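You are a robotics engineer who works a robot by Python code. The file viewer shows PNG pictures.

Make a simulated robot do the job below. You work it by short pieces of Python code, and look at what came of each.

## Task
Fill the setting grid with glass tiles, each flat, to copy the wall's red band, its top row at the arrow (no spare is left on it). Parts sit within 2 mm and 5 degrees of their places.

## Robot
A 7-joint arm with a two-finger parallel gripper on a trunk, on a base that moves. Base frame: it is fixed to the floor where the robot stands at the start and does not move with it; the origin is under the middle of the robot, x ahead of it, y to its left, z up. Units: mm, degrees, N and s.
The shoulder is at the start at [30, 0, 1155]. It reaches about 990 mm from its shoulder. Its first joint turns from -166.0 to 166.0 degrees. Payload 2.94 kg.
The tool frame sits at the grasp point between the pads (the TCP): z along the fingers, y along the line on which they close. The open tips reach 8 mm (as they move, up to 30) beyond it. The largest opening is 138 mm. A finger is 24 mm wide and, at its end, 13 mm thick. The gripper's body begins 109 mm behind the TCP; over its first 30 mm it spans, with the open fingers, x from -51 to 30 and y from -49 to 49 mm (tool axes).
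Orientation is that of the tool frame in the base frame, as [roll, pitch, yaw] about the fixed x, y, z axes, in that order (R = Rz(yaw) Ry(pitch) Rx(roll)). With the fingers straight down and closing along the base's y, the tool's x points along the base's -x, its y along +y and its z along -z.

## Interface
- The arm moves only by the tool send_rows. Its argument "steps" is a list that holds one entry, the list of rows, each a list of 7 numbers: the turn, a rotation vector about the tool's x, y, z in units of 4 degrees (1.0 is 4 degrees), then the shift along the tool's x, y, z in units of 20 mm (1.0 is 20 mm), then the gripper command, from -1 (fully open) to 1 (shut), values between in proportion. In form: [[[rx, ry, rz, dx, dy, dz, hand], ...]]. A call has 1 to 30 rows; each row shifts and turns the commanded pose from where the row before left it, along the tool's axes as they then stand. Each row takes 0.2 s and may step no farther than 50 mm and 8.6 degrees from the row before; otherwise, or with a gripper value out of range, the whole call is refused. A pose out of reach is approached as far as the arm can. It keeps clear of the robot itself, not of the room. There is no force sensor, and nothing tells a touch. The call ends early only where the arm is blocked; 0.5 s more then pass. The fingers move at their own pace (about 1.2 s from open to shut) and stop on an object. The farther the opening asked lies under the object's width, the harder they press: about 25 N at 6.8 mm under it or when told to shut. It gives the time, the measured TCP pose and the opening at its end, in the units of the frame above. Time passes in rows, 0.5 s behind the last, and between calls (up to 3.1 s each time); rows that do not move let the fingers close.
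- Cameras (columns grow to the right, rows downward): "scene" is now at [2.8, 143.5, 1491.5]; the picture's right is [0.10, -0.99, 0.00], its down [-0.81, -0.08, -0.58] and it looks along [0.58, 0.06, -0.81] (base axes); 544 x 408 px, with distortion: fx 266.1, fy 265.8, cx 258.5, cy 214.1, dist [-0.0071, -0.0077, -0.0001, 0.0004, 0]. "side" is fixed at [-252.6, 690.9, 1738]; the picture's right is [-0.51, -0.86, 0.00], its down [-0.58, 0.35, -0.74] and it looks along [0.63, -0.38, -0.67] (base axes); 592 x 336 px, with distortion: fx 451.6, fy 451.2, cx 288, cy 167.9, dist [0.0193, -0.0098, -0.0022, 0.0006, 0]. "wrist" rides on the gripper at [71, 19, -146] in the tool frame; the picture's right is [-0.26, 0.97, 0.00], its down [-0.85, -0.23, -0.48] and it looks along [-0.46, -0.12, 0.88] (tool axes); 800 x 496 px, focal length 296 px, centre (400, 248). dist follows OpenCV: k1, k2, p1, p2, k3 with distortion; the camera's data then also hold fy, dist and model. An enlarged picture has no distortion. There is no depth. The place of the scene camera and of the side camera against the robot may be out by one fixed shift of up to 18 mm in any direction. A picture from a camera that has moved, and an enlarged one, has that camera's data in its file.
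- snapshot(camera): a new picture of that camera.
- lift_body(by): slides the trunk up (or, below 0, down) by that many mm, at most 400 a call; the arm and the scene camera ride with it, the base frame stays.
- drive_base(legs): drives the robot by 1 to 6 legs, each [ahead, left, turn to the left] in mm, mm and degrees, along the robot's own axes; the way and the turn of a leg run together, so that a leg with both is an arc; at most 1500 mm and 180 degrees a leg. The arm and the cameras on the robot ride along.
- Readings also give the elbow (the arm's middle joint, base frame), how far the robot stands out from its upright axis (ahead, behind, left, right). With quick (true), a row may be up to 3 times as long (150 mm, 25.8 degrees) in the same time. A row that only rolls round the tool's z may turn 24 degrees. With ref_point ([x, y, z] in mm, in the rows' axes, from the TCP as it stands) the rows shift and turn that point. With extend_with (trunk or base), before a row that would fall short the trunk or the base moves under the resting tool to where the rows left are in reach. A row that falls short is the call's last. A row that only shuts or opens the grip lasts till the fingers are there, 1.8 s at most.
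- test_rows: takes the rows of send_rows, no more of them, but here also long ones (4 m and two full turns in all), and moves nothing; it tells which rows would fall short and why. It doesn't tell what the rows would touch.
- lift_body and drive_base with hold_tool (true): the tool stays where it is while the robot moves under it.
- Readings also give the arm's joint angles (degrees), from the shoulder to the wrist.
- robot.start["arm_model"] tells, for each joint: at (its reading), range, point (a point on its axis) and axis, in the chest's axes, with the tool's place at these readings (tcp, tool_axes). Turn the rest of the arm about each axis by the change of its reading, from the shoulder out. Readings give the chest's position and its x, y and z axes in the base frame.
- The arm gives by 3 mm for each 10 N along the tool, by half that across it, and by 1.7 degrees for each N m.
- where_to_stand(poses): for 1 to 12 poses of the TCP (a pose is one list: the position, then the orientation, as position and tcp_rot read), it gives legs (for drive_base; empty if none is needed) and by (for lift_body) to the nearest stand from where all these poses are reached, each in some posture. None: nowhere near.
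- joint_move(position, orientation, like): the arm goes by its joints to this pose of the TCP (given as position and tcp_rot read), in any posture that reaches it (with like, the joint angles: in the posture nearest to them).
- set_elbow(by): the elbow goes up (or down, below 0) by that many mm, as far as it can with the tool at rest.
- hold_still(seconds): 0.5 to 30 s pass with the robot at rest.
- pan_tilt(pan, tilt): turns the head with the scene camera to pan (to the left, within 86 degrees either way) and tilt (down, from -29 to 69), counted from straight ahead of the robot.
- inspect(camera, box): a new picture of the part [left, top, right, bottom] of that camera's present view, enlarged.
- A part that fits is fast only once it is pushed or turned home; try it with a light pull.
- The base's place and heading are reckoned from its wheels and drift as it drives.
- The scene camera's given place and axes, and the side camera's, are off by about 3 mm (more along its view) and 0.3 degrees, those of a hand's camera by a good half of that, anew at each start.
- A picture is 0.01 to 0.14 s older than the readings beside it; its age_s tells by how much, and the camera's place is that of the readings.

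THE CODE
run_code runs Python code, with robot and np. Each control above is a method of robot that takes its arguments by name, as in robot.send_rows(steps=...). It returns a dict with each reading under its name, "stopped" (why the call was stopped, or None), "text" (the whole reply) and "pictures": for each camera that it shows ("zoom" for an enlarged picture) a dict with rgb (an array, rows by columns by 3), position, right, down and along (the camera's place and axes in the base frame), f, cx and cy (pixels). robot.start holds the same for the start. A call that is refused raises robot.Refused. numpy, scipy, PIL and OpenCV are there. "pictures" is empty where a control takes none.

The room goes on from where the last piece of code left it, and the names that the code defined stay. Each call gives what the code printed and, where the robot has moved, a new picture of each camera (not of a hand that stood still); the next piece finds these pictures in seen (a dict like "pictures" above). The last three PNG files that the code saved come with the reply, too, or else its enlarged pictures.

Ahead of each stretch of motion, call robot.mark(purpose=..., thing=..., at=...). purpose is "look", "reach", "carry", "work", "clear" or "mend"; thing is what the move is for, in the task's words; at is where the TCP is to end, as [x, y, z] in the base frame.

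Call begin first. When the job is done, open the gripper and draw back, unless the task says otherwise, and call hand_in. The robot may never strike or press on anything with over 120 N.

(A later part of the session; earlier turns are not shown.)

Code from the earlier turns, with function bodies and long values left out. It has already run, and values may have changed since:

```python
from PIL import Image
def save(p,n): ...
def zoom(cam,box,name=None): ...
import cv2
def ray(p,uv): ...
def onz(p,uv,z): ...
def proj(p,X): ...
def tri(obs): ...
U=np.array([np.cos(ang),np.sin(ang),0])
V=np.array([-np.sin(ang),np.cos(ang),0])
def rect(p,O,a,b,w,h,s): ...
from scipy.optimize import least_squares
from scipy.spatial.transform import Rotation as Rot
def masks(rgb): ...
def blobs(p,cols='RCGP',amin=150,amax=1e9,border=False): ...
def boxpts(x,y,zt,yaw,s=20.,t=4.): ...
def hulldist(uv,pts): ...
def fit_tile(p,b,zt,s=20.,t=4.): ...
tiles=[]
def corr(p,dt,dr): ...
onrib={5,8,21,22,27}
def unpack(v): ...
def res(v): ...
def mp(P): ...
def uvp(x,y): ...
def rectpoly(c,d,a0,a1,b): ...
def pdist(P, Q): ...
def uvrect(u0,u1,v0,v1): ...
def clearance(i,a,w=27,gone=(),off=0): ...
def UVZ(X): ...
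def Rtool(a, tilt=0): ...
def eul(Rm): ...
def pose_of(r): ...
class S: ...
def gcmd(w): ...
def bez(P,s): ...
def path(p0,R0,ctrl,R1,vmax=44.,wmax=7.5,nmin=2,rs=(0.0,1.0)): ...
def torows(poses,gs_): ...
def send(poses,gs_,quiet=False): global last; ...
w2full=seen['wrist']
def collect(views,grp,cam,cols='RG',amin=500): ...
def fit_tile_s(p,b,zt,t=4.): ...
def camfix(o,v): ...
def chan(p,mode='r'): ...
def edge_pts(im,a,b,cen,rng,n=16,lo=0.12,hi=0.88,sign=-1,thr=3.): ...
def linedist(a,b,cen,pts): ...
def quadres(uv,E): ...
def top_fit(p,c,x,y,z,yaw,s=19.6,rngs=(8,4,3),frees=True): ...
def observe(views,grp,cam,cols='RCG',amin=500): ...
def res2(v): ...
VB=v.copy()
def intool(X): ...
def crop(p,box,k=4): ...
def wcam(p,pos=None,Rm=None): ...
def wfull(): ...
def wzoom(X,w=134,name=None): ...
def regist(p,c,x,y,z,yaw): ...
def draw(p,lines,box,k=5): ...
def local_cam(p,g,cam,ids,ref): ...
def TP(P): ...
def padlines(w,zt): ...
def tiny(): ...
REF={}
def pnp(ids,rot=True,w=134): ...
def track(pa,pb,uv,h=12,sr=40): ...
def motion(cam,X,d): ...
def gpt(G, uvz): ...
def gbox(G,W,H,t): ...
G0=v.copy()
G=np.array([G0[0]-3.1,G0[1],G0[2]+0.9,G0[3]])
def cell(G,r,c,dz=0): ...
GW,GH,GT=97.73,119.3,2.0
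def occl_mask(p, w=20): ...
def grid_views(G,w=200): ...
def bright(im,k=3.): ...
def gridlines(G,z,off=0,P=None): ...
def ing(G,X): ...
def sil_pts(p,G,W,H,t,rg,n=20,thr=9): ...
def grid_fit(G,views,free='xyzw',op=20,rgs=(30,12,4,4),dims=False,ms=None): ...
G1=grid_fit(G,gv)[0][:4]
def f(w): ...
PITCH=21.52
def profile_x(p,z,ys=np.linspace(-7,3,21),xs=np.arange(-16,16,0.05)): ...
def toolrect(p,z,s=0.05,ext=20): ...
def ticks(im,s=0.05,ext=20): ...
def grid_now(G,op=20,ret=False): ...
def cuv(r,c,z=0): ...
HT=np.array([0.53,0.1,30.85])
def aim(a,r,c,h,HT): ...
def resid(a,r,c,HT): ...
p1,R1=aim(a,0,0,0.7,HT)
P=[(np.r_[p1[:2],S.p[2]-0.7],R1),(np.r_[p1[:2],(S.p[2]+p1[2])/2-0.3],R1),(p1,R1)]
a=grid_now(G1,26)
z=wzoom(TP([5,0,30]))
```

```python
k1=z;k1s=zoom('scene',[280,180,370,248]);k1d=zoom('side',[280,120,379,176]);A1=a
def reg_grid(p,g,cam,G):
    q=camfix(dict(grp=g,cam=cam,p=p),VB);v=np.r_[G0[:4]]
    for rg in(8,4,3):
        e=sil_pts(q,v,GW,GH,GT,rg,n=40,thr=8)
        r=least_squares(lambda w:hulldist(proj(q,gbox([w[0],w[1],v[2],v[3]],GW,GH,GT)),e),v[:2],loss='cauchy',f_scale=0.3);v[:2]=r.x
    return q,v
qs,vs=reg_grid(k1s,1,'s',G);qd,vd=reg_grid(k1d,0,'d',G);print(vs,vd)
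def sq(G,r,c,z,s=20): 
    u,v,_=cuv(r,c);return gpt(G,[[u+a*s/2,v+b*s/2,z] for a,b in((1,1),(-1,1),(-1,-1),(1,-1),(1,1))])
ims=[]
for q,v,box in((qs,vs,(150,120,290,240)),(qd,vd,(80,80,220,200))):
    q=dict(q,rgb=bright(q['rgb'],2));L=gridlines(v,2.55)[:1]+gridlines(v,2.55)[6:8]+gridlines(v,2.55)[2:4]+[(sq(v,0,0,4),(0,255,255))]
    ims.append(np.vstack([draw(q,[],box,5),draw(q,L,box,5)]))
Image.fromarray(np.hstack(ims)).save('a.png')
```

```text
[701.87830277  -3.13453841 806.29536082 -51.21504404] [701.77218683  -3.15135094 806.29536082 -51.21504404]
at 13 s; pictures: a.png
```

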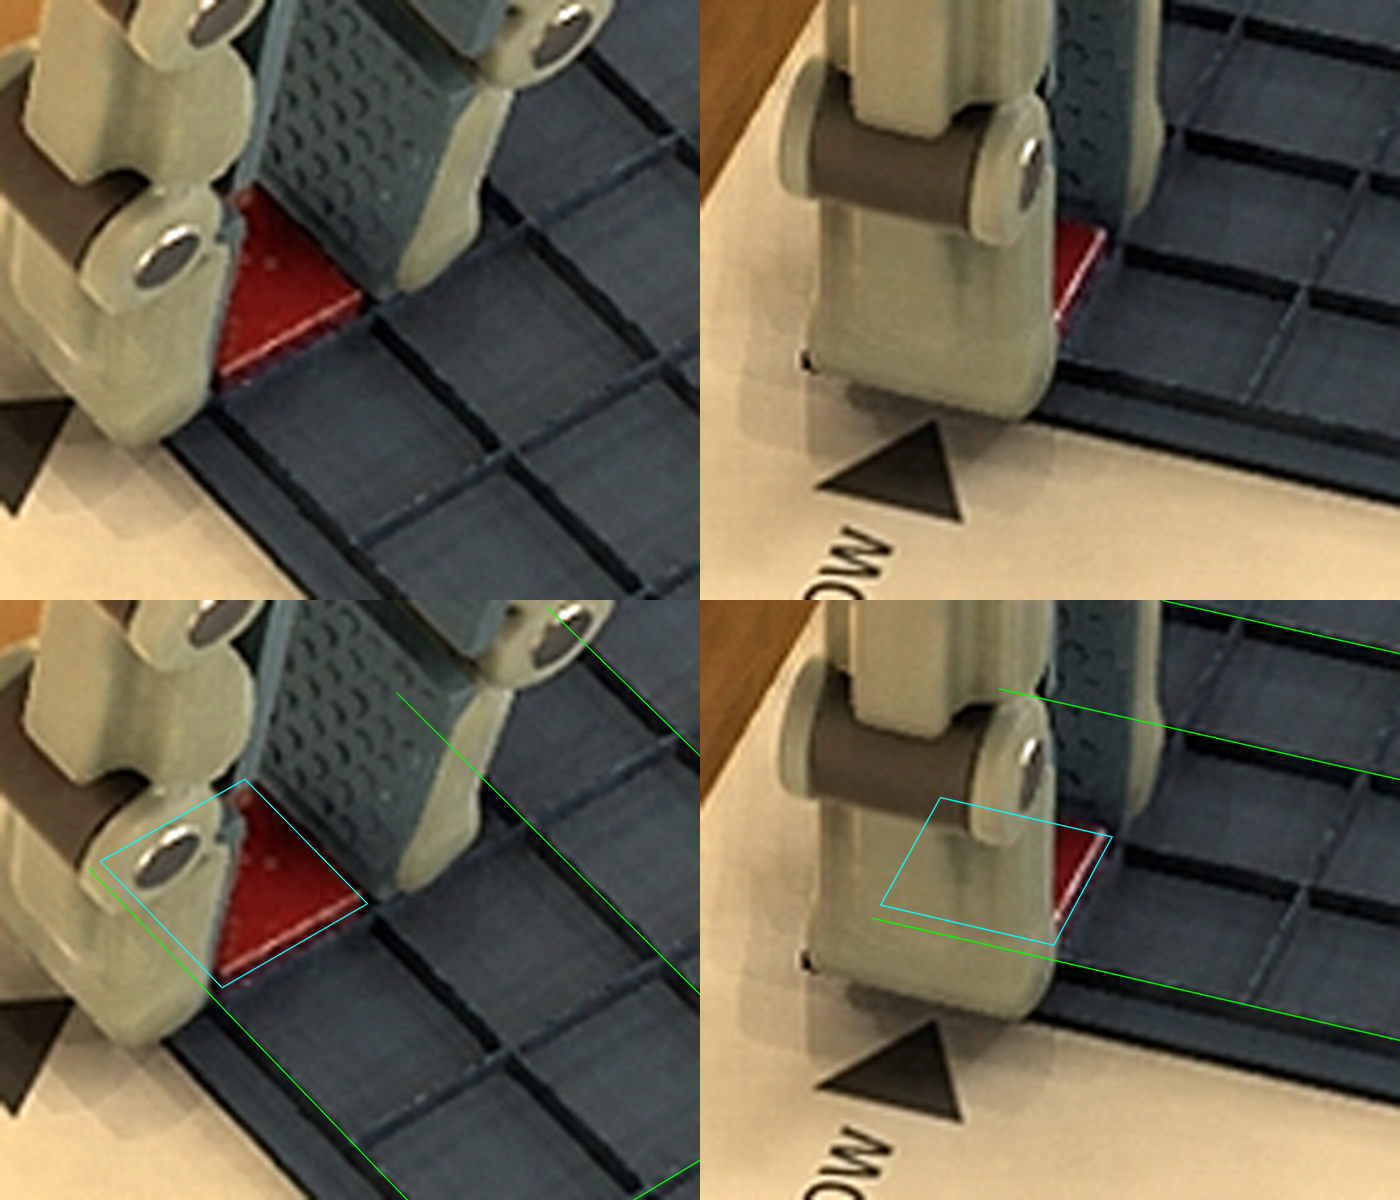

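```python
tw_s=camfix(dict(grp=1,cam='s',p=zoom('scene',[70,85,250,235])),VB)
tw_d=camfix(dict(grp=0,cam='d',p=zoom('side',[110,55,260,235])),VB)
# hem from three views, each laid on the plane z=hem height
W2=camfix(dict(grp=2,cam='w',p=w2full),VB)
out=[]
for p in (tw_s,tw_d,W2):
    im=rect(p,U*-150+V*880+np.array([0,0,861.]),U,-V,900,300,0.5).copy()
    for vv in (780,800,820): im[int((880-vv)/0.5),::4]=(0,255,0)
    for uu in (-100,0,100,200): im[::4,int((uu+150)/0.5)]=(0,255,0)
    out.append(im)
Image.fromarray(np.vstack(out)).save('a.png')
Image.fromarray(np.hstack([cv2.resize(tw_s['rgb'],(800,600)),cv2.resize(tw_d['rgb'][:,120:470],(625,600))])).save('b.png')
```

```text
at 13 s; pictures: a.png, b.png
```

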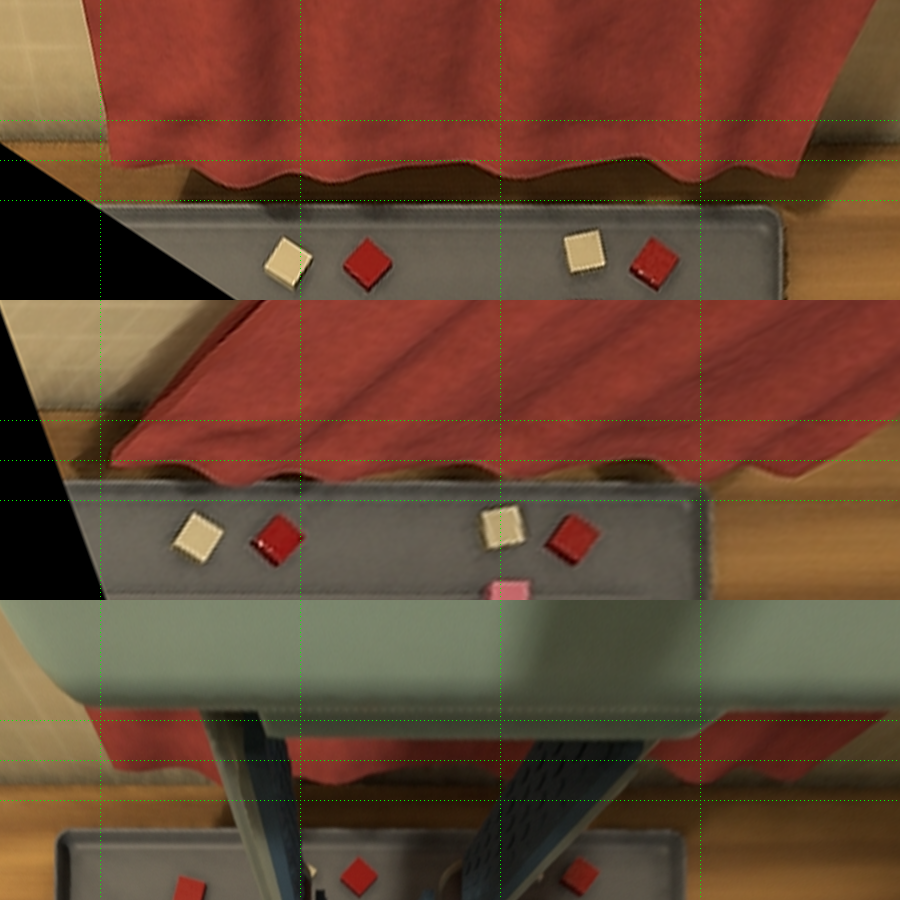

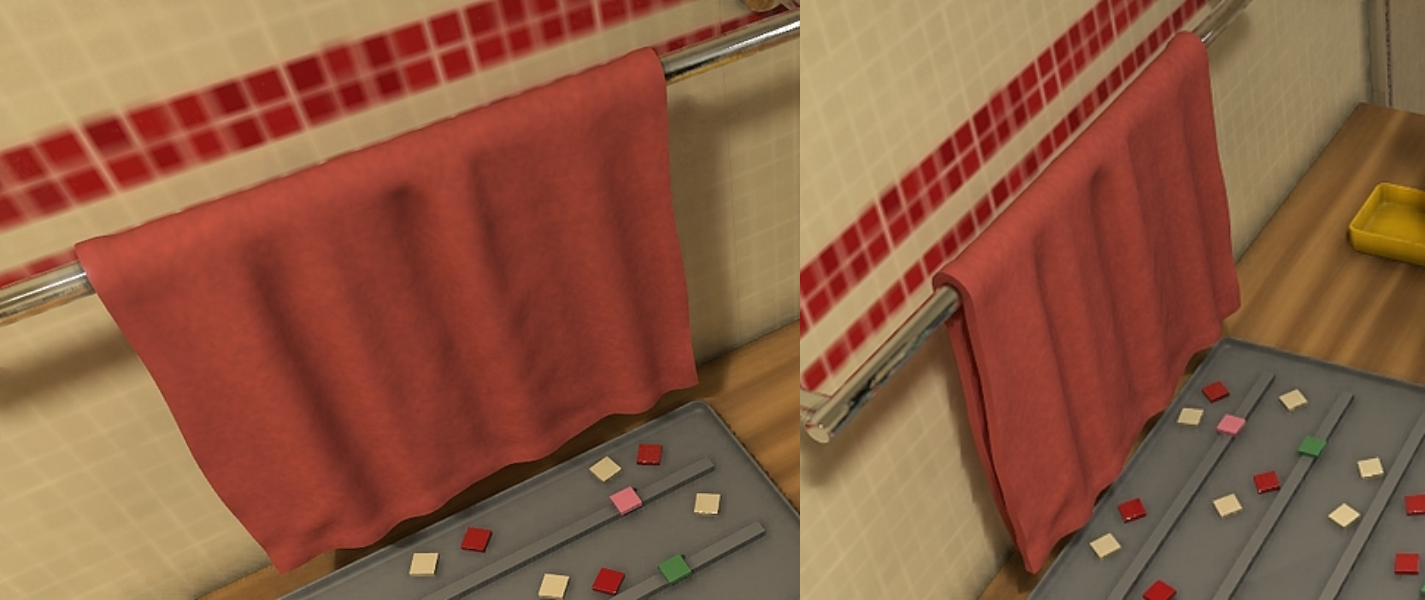

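```python
ZTIP=30.4
for i in REF: REF[i][2]=797.7+7*(i in onrib)
for i in (5,22):
    T=tiles[i];REF[i]=np.array([T['x']-0.6,T['y']-2.0,804.7,T['yaw']])
gone={8};placed={(0,0):8}
def travel(p1,R1,up0=14,up1=22,lift=45,a0=10.,a1=6.5,vmax=46.,d0=None,d1=None):
    p0,R0=S.p,S.R;Z=np.array([0,0,1.]);d0=Z if d0 is None else d0;d1=Z if d1 is None else d1
    A=p0+d0*up0;B=p1+d1*up1;Q=[p0]+[bez([A,A+d0*lift,B+d1*lift,B],s) for s in np.linspace(0,1,300)]+[p1];Q=np.array(Q)
    L=np.r_[0,np.cumsum(np.linalg.norm(np.diff(Q,axis=0),axis=1))];s=np.linspace(0,L[-1],3000);sm=(s[1:]+s[:-1])/2
    rv=Rot.from_matrix(R0.T@R1).as_rotvec();ang=np.degrees(np.linalg.norm(rv));sa,sb=up0+8,L[-1]-up1-8
    fr=lambda x:(lambda t:0.5*t+0.5*(3*t*t-2*t**3))(np.clip((x-sa)/(sb-sa),0,1))
    vm=min(vmax,7.6*(sb-sa)/max(ang*1.25,1e-6))
    v=np.minimum(vm,np.minimum(np.sqrt(2*a0*sm),np.sqrt(2*a1*(L[-1]-sm))));t=np.r_[0,np.cumsum(np.diff(s)/v)]
    n=int(np.ceil(t[-1]));sk=np.interp(np.arange(1,n+1)*t[-1]/n,t,s)
    return [(np.array([np.interp(x,L,Q[:,k]) for k in range(3)]),R0@Rot.from_rotvec(rv*fr(x)).as_matrix()) for x in sk]
def grasp_pose(q,rel,off=0,lean=0,depth=2.2):
    # q=(x,y,ztop,yaw); rel: wanted closing axis against U; off: hand shifted to tool +x; depth of the lowest tip edge
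    az=129+rel;az=az+(q[3]-az+45)%90-45;Rm=Rtool(az,-lean);xh=Rtool(az)[:,0]
    low=Rm@np.array([12. if lean>0 else 0,0,ZTIP]);mid=Rm@np.array([0,0,ZTIP])
    p=np.array([q[0],q[1],0])+xh*off-np.r_[mid[:2],0];p[2]=q[2]-depth-low[2]
    return p,Rm
def vis(X,op):
    f=dict(wfull(),rgb=np.zeros((496,800,3),np.uint8));m=occl_mask(f,op)
    cv2.fillPoly(m,[np.array([[85,496],[115,445],[235,420],[500,365],[645,358],[780,496]])],1)
    uv=proj(f,X)
    if ((X-f['position'])@f['along']).min()<20 or uv.min()<3 or uv[:,0].max()>797 or uv[:,1].max()>493: return False
    mm=np.zeros_like(m);cv2.fillConvexPoly(mm,cv2.convexHull(uv.astype(np.int32)),1);return not (mm&m).any()
SA=19.4
def tray_pnp(tgt,op=28,nmax=8,tfit=True):
    ids=[i for i in REF if i not in gone and i!=tgt and tiles[i]['c']!='P' and vis(boxpts(*REF[i]),op)]
    ids.sort(key=lambda i:np.linalg.norm(REF[i][:2]-S.p[:2]));ob=[]
    for i in ids[:nmax+3]:
        q=REF[i];p=wzoom(q[:3],160);t=top_fit(p,tiles[i]['c'],q[0],q[1],q[2],q[3],SA,rngs=(16,6,3),frees=False)
        if t and t['rms']<1.2 and min(t['n'])>6 and np.hypot(*(t['v'][:2]-q[:2]))<3.5 and abs(t['v'][2]-q[3])<2.5: ob.append((i,p,q,t['v']))
        if len(ob)>=nmax: break
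    c=wfull()['position']
    def f(v):
        r=[]
        for i,p,q,w in ob:
            pc=corr(p,v[:3],v[3:6]);r.append((onz(pc,proj(p,[w[0],w[1],q[2]]),q[2])[0,:2]-q[:2])/0.15)
        return np.concatenate(r+[v[3:5]/0.15,v[5:6]/0.25,v[:3]/1.5])
    r=least_squares(f,np.zeros(6),loss='soft_l1');v=r.x;Rm=Rot.from_rotvec(np.radians(v[3:6])).inv()
    F=lambda X:c+Rm.apply(np.array(X)-c-v[:3])
    sg=np.sqrt(np.diag(np.linalg.inv(r.jac.T@r.jac)))
    out=dict(F=F,v=v,ids=[o[0] for o in ob],rms=np.sqrt(np.mean(r.fun[:-6]**2))*0.15 if ob else 0,sz=sg[2])
    q=REF[tgt];X=F(q[:3]);out['map']=np.r_[X,q[3]-v[5]];out['q']=out['map'].copy()
    if tfit:
        p=wzoom(X);t=top_fit(p,tiles[tgt]['c'],X[0],X[1],X[2],q[3]-v[5],SA,rngs=(10,5,3),frees=False);out['p']=p
        if t: out['q']=np.r_[t['v'][:2],X[2],t['v'][2]];out['t']=t
    return out
def totool(X): return S.R.T@(np.array(X)[:3]-S.p)
def report(o):
    az=np.degrees(np.arctan2(S.R[1,1],S.R[0,1]))
    print('refs',o['ids'],'rms %.2f sz %.2f'%(o['rms'],o['sz']),'cam err',o['v'].round(2),'| map in tool',totool(o['map']).round(2),'seen in tool',totool(o['q']).round(2),'yaw off %.1f'%((o['q'][3]-az+45)%90-45),o.get('t',{}).get('n'))
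def show(p=None,z=28,name='a.png',k=1.8,size=500):
    p=p or wzoom(TP([3,0,30]),150);Image.fromarray(cv2.resize(ticks(bright(toolrect(p,z,0.06,24),k),0.06,24),(size,size),interpolation=cv2.INTER_AREA)).save(name)
cur=6;p1,R1=grasp_pose(REF[cur],-27,off=0)
robot.mark(purpose='reach',thing='red glass tile',at=p1.tolist())
P=travel(p1,R1);r=send(P,[S.g]*2+[gcmd(27)]*(len(P)-2))
o=tray_pnp(cur);report(o);show()
```

```text
t 17.0 n 17 cmd [471.29 445.44 825.9 ] err [ 0.31  1.86 -1.7 ] [ 0.02 -0.1   0.04] open 26.6 stopped None
refs [2, 3, 11, 16, 24, 27, 25, 18] rms 0.05 sz 0.15 cam err [-0.41  0.6  -0.5   0.   -0.18  0.02] | map in tool [ 0.26 -0.59 27.93] seen in tool [ 0.21 -0.32 27.93] yaw off -0.1 [16, 16, 13, 16]
at 17 s; pictures: scene, wrist, side, a.png
```

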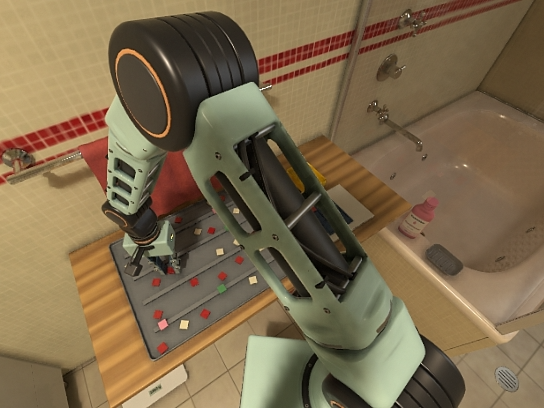

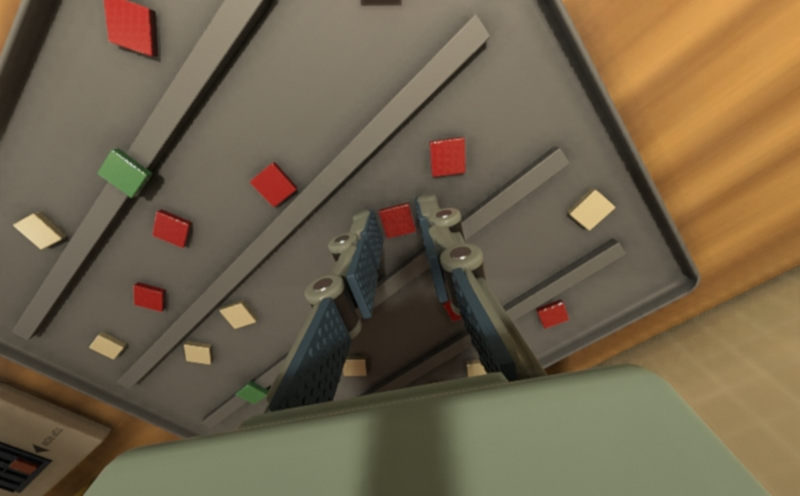

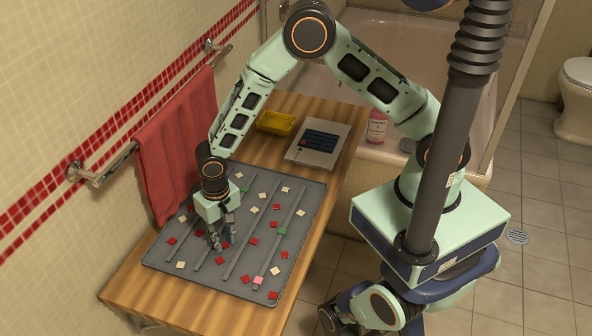

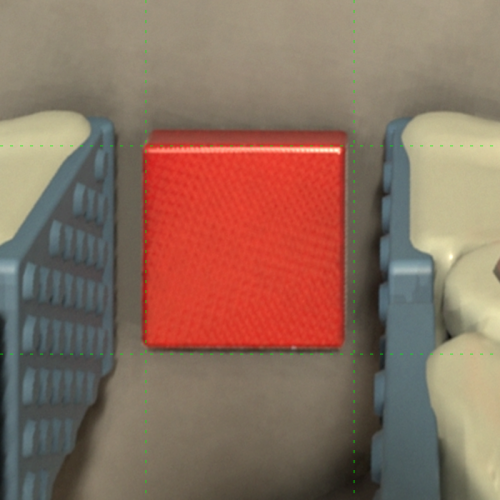

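```python
r=send([(S.p,S.R)],gcmd(16.5))
o2=tray_pnp(cur,20,tfit=False);report(o2)
def hand_tile(p,z,ys=np.linspace(-6.5,3.5,21),x0=0):
    xs,pr=profile_x(p,z,ys,np.arange(x0-15,x0+17,0.05));return xs,pr
p=wzoom(TP([3,0,30]));show(p)
zd=zoom('side',[285,118,350,155],'b.png')
```

```text
t 17.8 n 1 cmd [471.29 445.44 825.9 ] err [ 0.31  1.66 -2.  ] [ 0.02 -0.1   0.04] open 19.5 stopped None
refs [2, 3, 11, 16, 24, 27, 25, 18] rms 0.05 sz 0.15 cam err [-0.47  0.25 -0.86  0.02 -0.2   0.02] | map in tool [ 0.2  -0.29 27.61] seen in tool [ 0.2  -0.29 27.61] yaw off -0.0 None
at 18 s; pictures: scene, wrist, side, a.png, b.png
```

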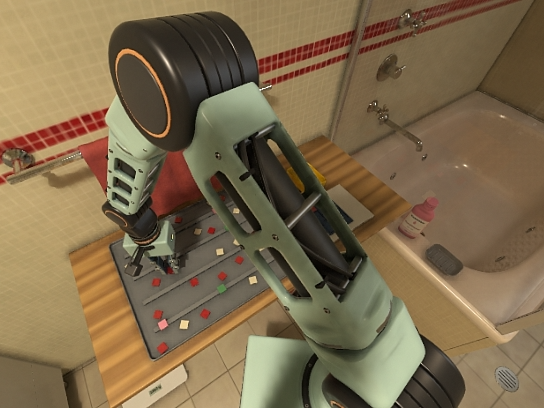

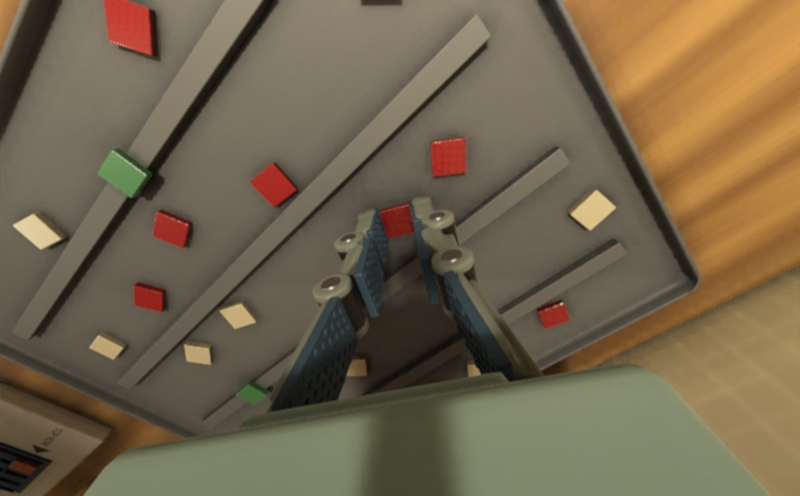

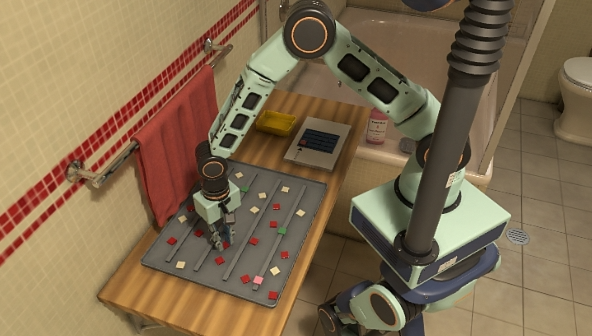

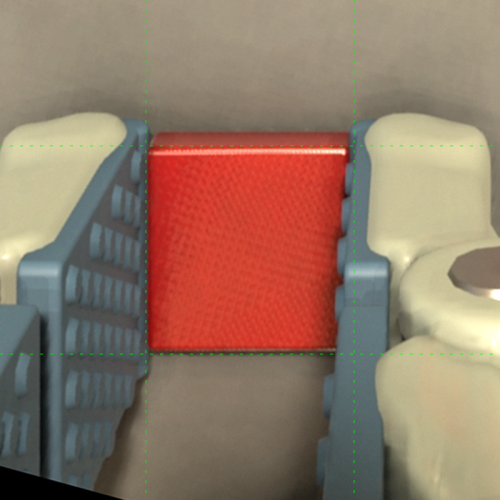

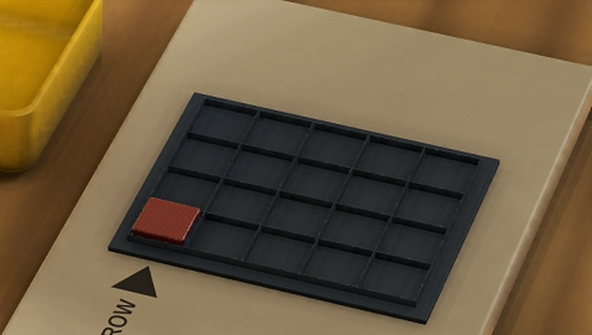

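```python
qd,vd=reg_grid(zd,0,'d',G);print(vd)
q=dict(qd,rgb=bright(qd['rgb'],2.2));box=(100,160,260,280)
L=gridlines(vd,2.55)[:3]+gridlines(vd,2.55)[9:]+[(sq(vd,0,0,4),(0,255,255))]
Image.fromarray(np.hstack([draw(q,[],box,5),draw(q,L,box,5)])).save('a.png')
zw_=wzoom(cell(G,0,0),134,'b.png')
```

```text
[701.91586189  -3.14780333 806.29536082 -51.21504404]
at 18 s; pictures: a.png, b.png
```

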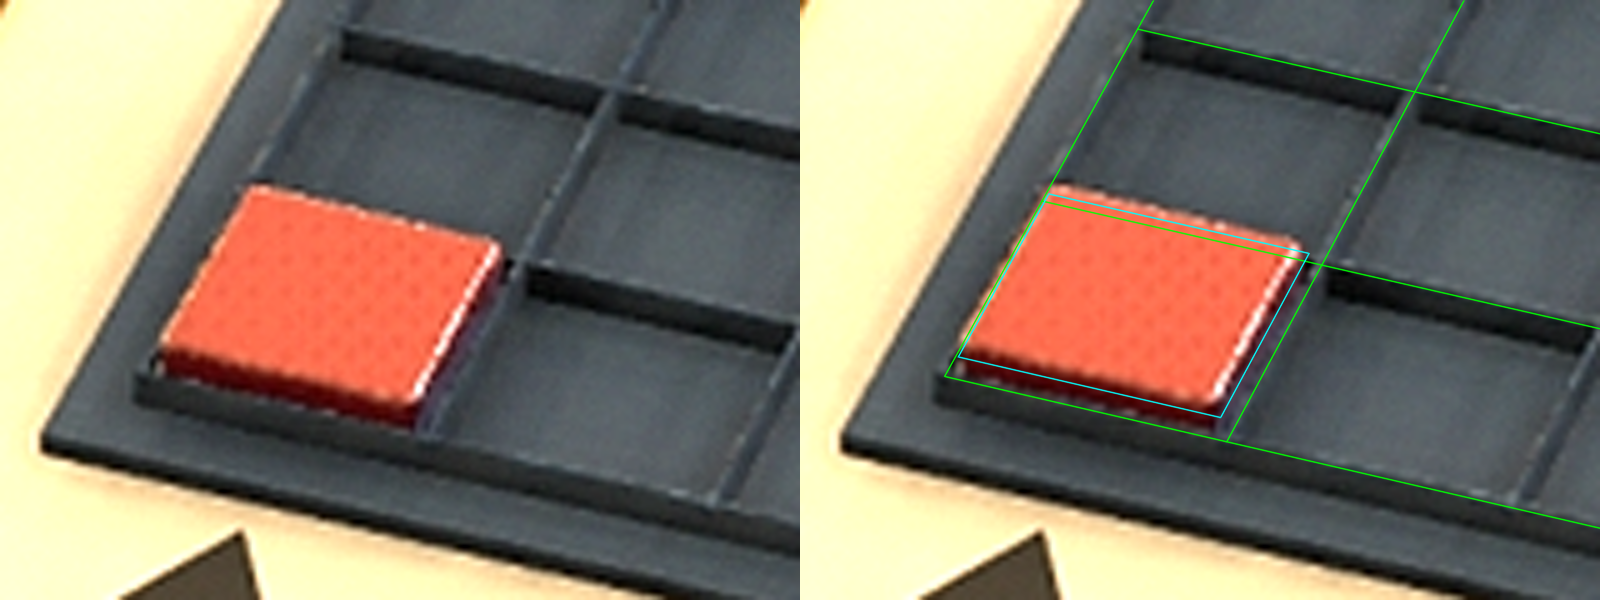

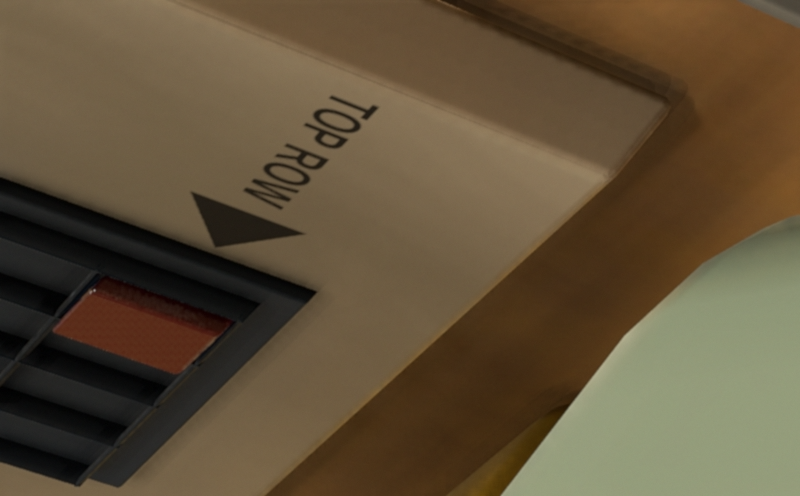

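```python
ims=[]
for i in (26,27,24,11):
    q=REF[i];X=o2['F'](q[:3]);p=wzoom(X);t=top_fit(p,tiles[i]['c'],X[0],X[1],X[2],q[3],SA,rngs=(10,5,3),frees=True);print(i,t['v'].round(2))
    B4=boxpts(t['v'][0],t['v'][1],X[2],t['v'][2],20,4);B5=boxpts(t['v'][0],t['v'][1],X[2],t['v'][2],20,5)
    uv=proj(p,X)[0].astype(int);l=int(np.clip(uv[0]-200,0,400));tp=int(np.clip(uv[1]-150,0,196))
    im=draw(dict(p,rgb=bright(p['rgb'],1.6)),[],(l,tp,l+400,tp+300),2).copy()
    for B,col in((B4[:4],(0,255,255)),(B4[4:],(0,255,0)),(B5[4:],(0,0,255))):
        u_=(proj(p,B)-[l,tp])*2
        for k in range(4):
            for s_ in np.linspace(0,1,9): cv2.circle(im,tuple(np.round(u_[k]*(1-s_)+u_[(k+1)%4]*s_).astype(int).tolist()),1,col,-1)
    ims.append(im)
Image.fromarray(np.vstack([np.hstack(ims[:2]),np.hstack(ims[2:])])).save('a.png')
```

```text
26 [464.01 213.72  20.41  19.34]
27 [429.86 293.29  39.27  19.23]
24 [468.11 299.21  57.85  19.2 ]
11 [471.05 566.47  50.78  19.52]
at 18 s; pictures: a.png
```

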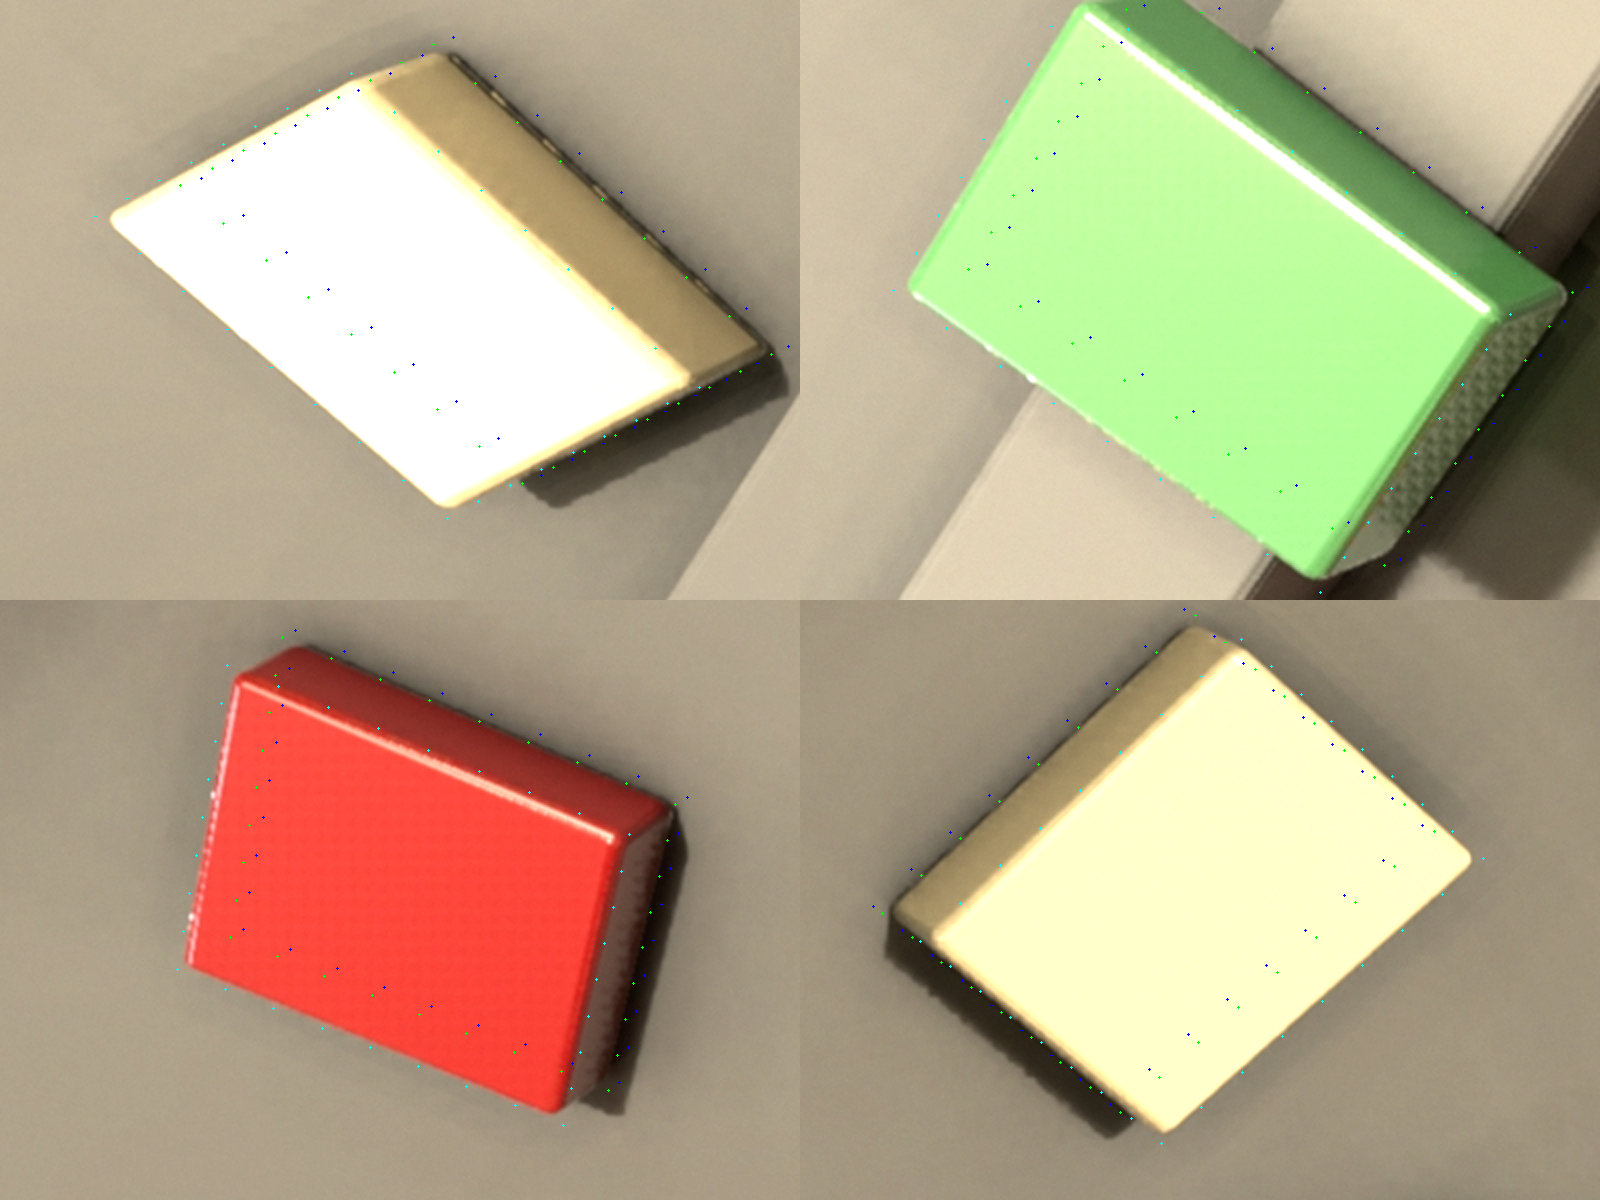

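```python
TH=4.3;RIB=3.0
GC=np.array([0,0,807.3,-51.33]);GC[:2]=np.array([713.2,50.4])-cell(GC,0,0)[:2]
def cell_pose(G,r,c,h,HT,lean=0):
    Rm=Rtool(G[3]+180,-lean);return cell(G,r,c,h)-Rm@HT,Rm
HT=np.array([0.2,0.1,27.7+TH]);rc=(1,0)
p1,R1=cell_pose(GC,*rc,6.0,HT)
robot.mark(purpose='carry',thing='red glass tile',at=p1.tolist())
P=travel(p1,R1,up1=16);r=send(P,S.g);gone.add(cur)
a=grid_now(GC);print(a['v'].round(2),a['e'],a['n'],(a['F'](cuv(*rc))[0]-cell(GC,*rc)).round(2),'resid',resid(a,*rc,HT).round(2))
z=wzoom(TP([-5,0,32]));Image.fromarray(ticks(bright(toolrect(z,27.7,0.06,30),2.2),0.06,30)).save('a.png')
```

```text
t 21.7 n 17 cmd [696.62  37.   845.3 ] err [-1.22  0.9  -0.5 ] [-0.16 -0.12 -0.27] open 19.5 stopped None
[ 7.0023e+02 -2.2000e+00  8.0731e+02 -5.0960e+01  8.0000e-02 -2.0000e-02
  9.7730e+01  1.1930e+02] [0.04 0.14] [30, 63, 10, 66] [ 0.16 -0.77 -0.05] resid [-0.7   0.36  6.05]
at 22 s; pictures: scene, wrist, side, a.png
```

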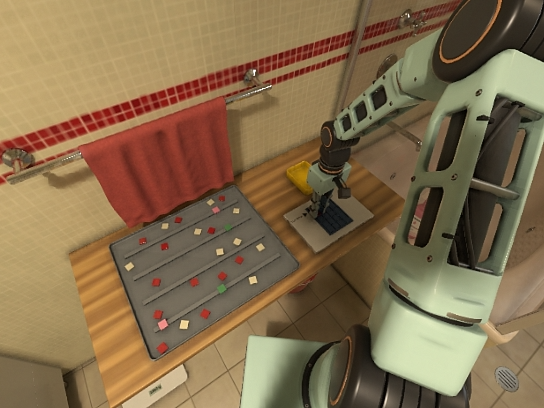

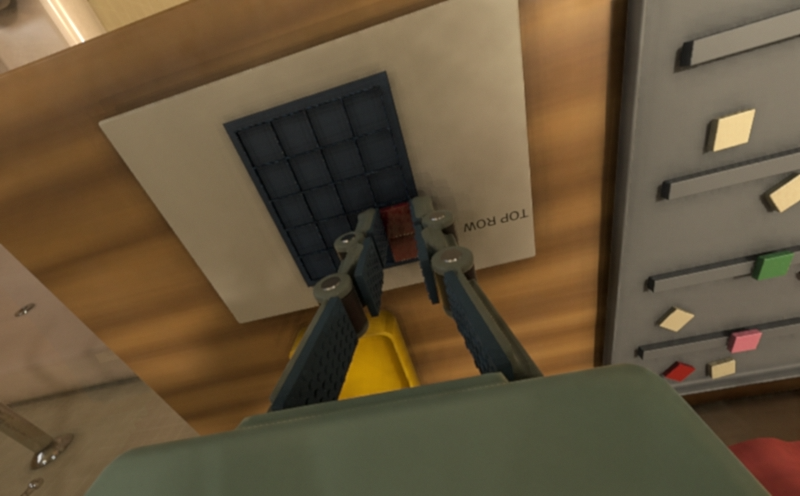

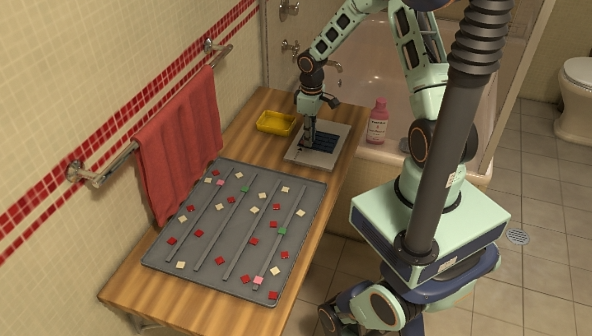

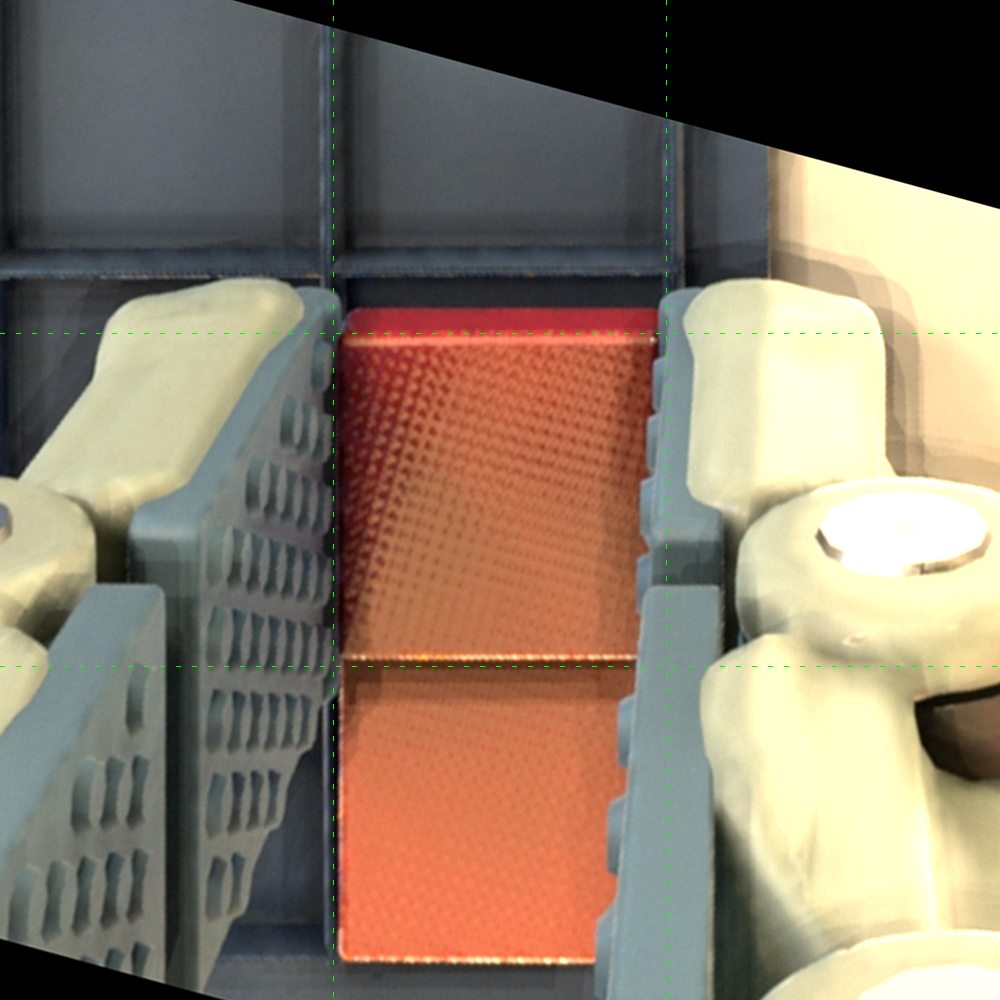

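```python
RIB=2.55
def lower(a,rc,h,HT,lean=0):
    Q=a['F']([cuv(*rc,h),np.add(cuv(*rc,h),[10,0,0])]);d=Q[1]-Q[0];az=np.degrees(np.arctan2(d[1],d[0]))+180
    R1=Rtool(az,-lean);p1=Q[0]-R1@HT;dz=S.p[2]-p1[2]
    P=[(np.r_[p1[:2],S.p[2]-0.3*dz],R1),(np.r_[p1[:2],S.p[2]-0.8*dz],R1),(p1,R1)]
    return P
P=lower(a,rc,1.6,HT);robot.mark(purpose='carry',thing='red glass tile',at=P[-1][0].tolist());r=send(P,S.g)
a=grid_now(GC);print(a['v'].round(2),a['e'],a['n'],(a['F'](cuv(*rc))[0]-cell(GC,*rc)).round(2),'resid',resid(a,*rc,HT).round(2))
z=wzoom(TP([-5,0,32]));Image.fromarray(ticks(bright(toolrect(z,27.7,0.06,30),2.2),0.06,30)[200:,200:800]).save('a.png')
```

```text
t 22.4 n 3 cmd [696.77  36.24 840.85] err [ 0.13 -0.04 -0.05] [-0.09 -0.2  -0.04] open 19.5 stopped None
[ 7.0244e+02 -2.2300e+00  8.0797e+02 -5.1130e+01  1.0000e-02 -7.8000e-01
  9.7730e+01  1.1930e+02] [0.08 0.84] [29, 62, 9, 65] [ 0.12 -0.57 -0.28] resid [ 0.18 -0.1   1.83]
at 23 s; pictures: scene, wrist, side, a.png
```

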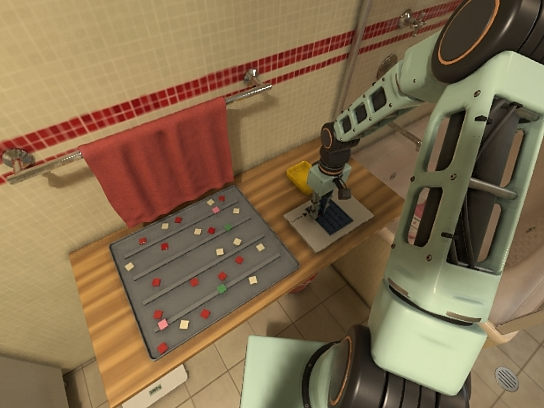

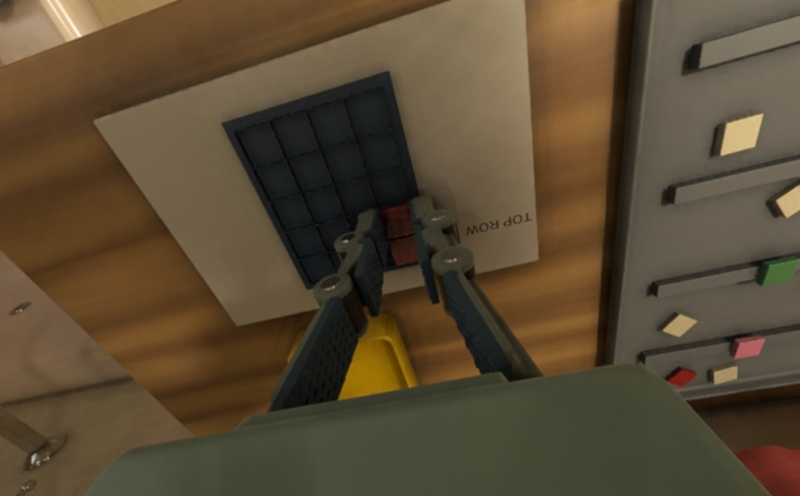

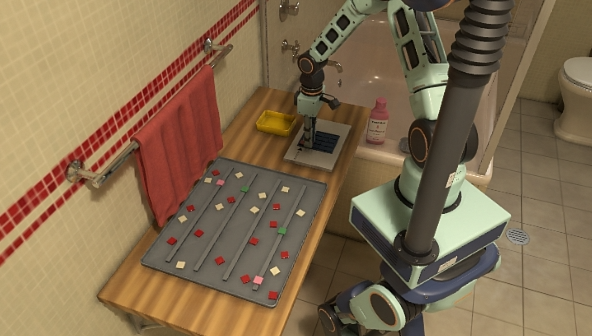

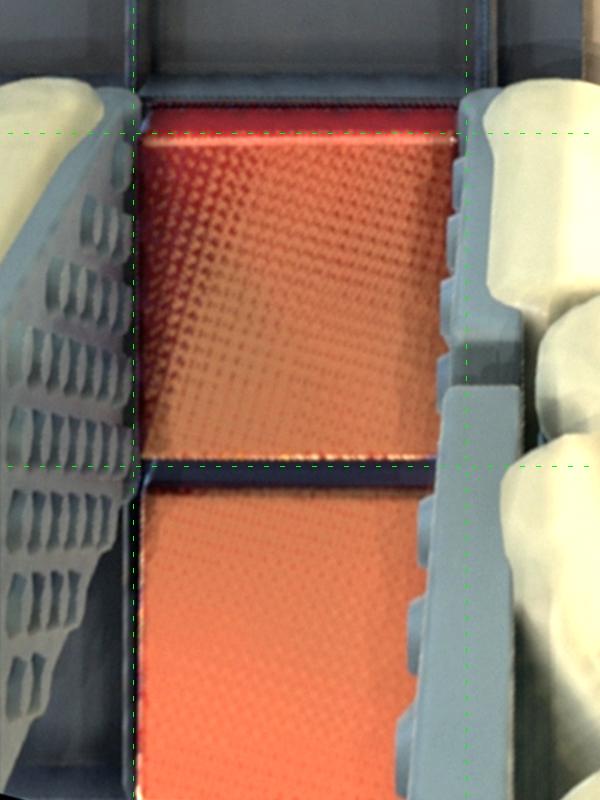

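```python
def grid_fit(G,views,free='xyzw',op=20,rgs=(26,10,4,3),dims=False,ms=None):
    ms=ms or [occl_mask(p,op) for p in views];v=np.r_[G,0,0,GW,GH]
    def cams_(w): return [corr(p,np.zeros(3),np.r_[w[4:6],0]) for p in views]
    for rg in rgs:
        E=[]
        for p,m in zip(cams_(v),ms):
            e=sil_pts(p,v[:4],GW,GH,GT,rg,n=60)
            if len(e): e=e[m[np.clip(e[:,1].astype(int),0,495),np.clip(e[:,0].astype(int),0,799)]==0]
            E.append(e)
        def f(w): return np.concatenate([hulldist(proj(p,gbox(w[:4],GW,GH,GT)),e) for p,e in zip(cams_(w),E) if len(e)])
        fs=3 if rg>20 else (0.6 if rg>5 else 0.2);w=v[:6]
        for it in range(3):
            wt=1/np.sqrt(1+(f(w)/fs)**2) if (it or rg<20) else 1
            w=least_squares(lambda w:np.r_[f(w)*wt,w[4:6]*(4 if rg<5 else 60)],w).x
        v[:6]=w
    r=f(v)
    return v,np.round([np.median(np.abs(r)),np.percentile(np.abs(r),95)],2),[len(e) for e in E]
a=grid_now(GC);print(a['v'].round(2),a['e'],a['n'],(a['F'](cuv(*rc))[0]-cell(GC,*rc)).round(2),'resid',resid(a,*rc,HT).round(2))
def gl(a,z=RIB):
    L=[]
    for k in range(5): L.append((a['F']([[(k-2)*PITCH,-2.5*PITCH,z],[(k-2)*PITCH,2.5*PITCH,z]]),(0,255,0)))
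    for k in range(6): L.append((a['F']([[-2*PITCH,(k-2.5)*PITCH,z],[2*PITCH,(k-2.5)*PITCH,z]]),(0,255,0)))
    return L
def dots(p,L,k=2.5,step=1.5):
    im=bright(p['rgb'],k)
    for P,col in L:
        for A_,B_ in zip(P[:-1],P[1:]):
            n=int(np.linalg.norm(B_-A_)/step)+2
            for q in proj(p,A_+np.linspace(0,1,n)[:,None]*(B_-A_))-0.5:
                if 0<=q[0]<im.shape[1]-1 and 0<=q[1]<im.shape[0]-1: im[int(round(q[1])),int(round(q[0]))]=col
    return im
z=wzoom(TP([18,-5,32]));Image.fromarray(cv2.resize(dots(z,gl(a)),None,fx=2,fy=2,interpolation=cv2.INTER_NEAREST)).save('a.png')
```

```text
[ 7.0003e+02 -2.0400e+00  8.0694e+02 -5.1110e+01  7.0000e-02 -1.0000e-02
  9.7730e+01  1.1930e+02] [0.04 0.14] [35, 75, 11, 78] [ 0.08 -0.58 -0.41] resid [ 0.2  -0.06  1.96]
at 23 s; pictures: a.png
```

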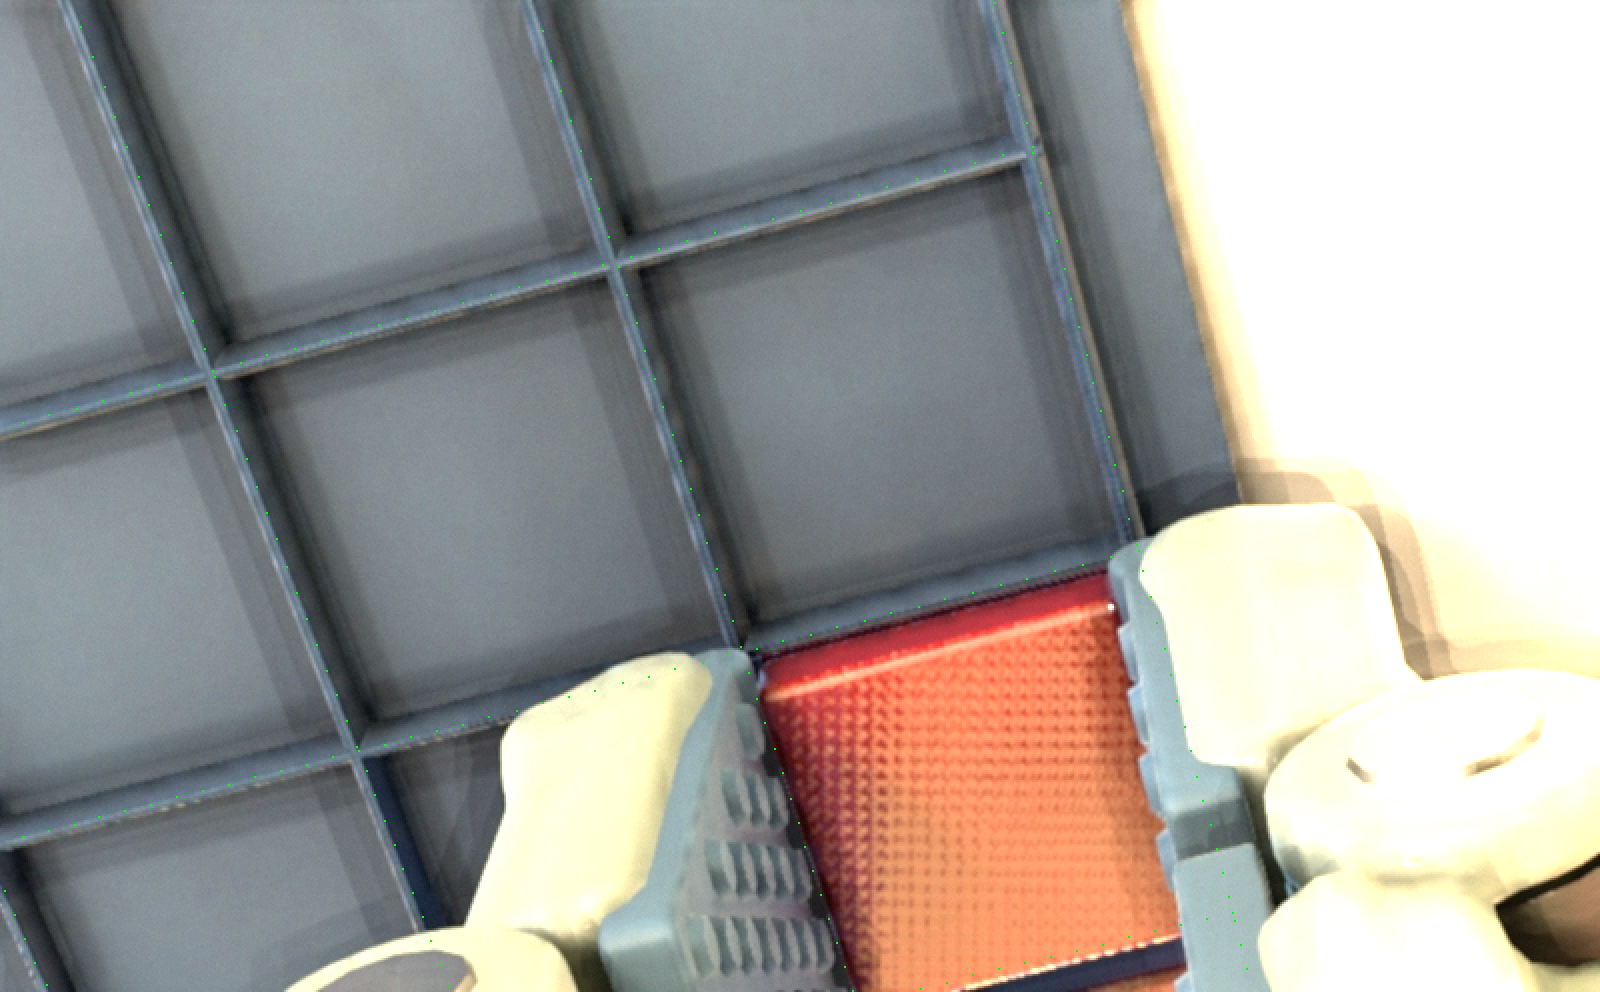

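```python
robot.mark(purpose='clear',thing='red glass tile',at=S.p.tolist())
r=send([(S.p,S.R)],gcmd(25));placed[rc]=cur
a=grid_now(GC,25);print(a['v'].round(2),a['e'],'resid',resid(a,*rc,HT).round(2))
def gridrect(p,a,r0,c0,z,ext=(35,35),s=0.06):
    Q=a['F']([cuv(r0,c0,z),np.add(cuv(r0,c0,z),[1,0,0]),np.add(cuv(r0,c0,z),[0,1,0])]);eu,ev=Q[1]-Q[0],Q[2]-Q[0]
    im=bright(rect(p,Q[0]-eu*ext[0]+ev*ext[1],eu,-ev,int(2*ext[0]/s),int(2*ext[1]/s),s),2.2).copy()
    for k in range(-3,4):
        for e in(-10,10):
            j=int((ext[0]+k*PITCH+e)/s);i=int((ext[1]+k*PITCH+e)/s)
            if 0<=j<im.shape[1]: im[::8,j]=(0,255,0)
            if 0<=i<im.shape[0]: im[i,::8]=(0,255,0)
    return im
z=wzoom(TP([-5,0,32]));Image.fromarray(gridrect(z,a,1,0,TH,(20,35))).save('a.png')
```

```text
t 23.2 n 1 cmd [696.77  36.24 840.85] err [1.73 1.16 0.55] [-0.09 -0.2  -0.04] open 25.3 stopped None
[ 6.9897e+02 -2.4100e+00  8.0698e+02 -5.1120e+01  6.0000e-02 -0.0000e+00
  9.7730e+01  1.1930e+02] [0.04 0.15] resid [0.57 0.95 1.9 ]
at 23 s; pictures: scene, wrist, side, a.png
```

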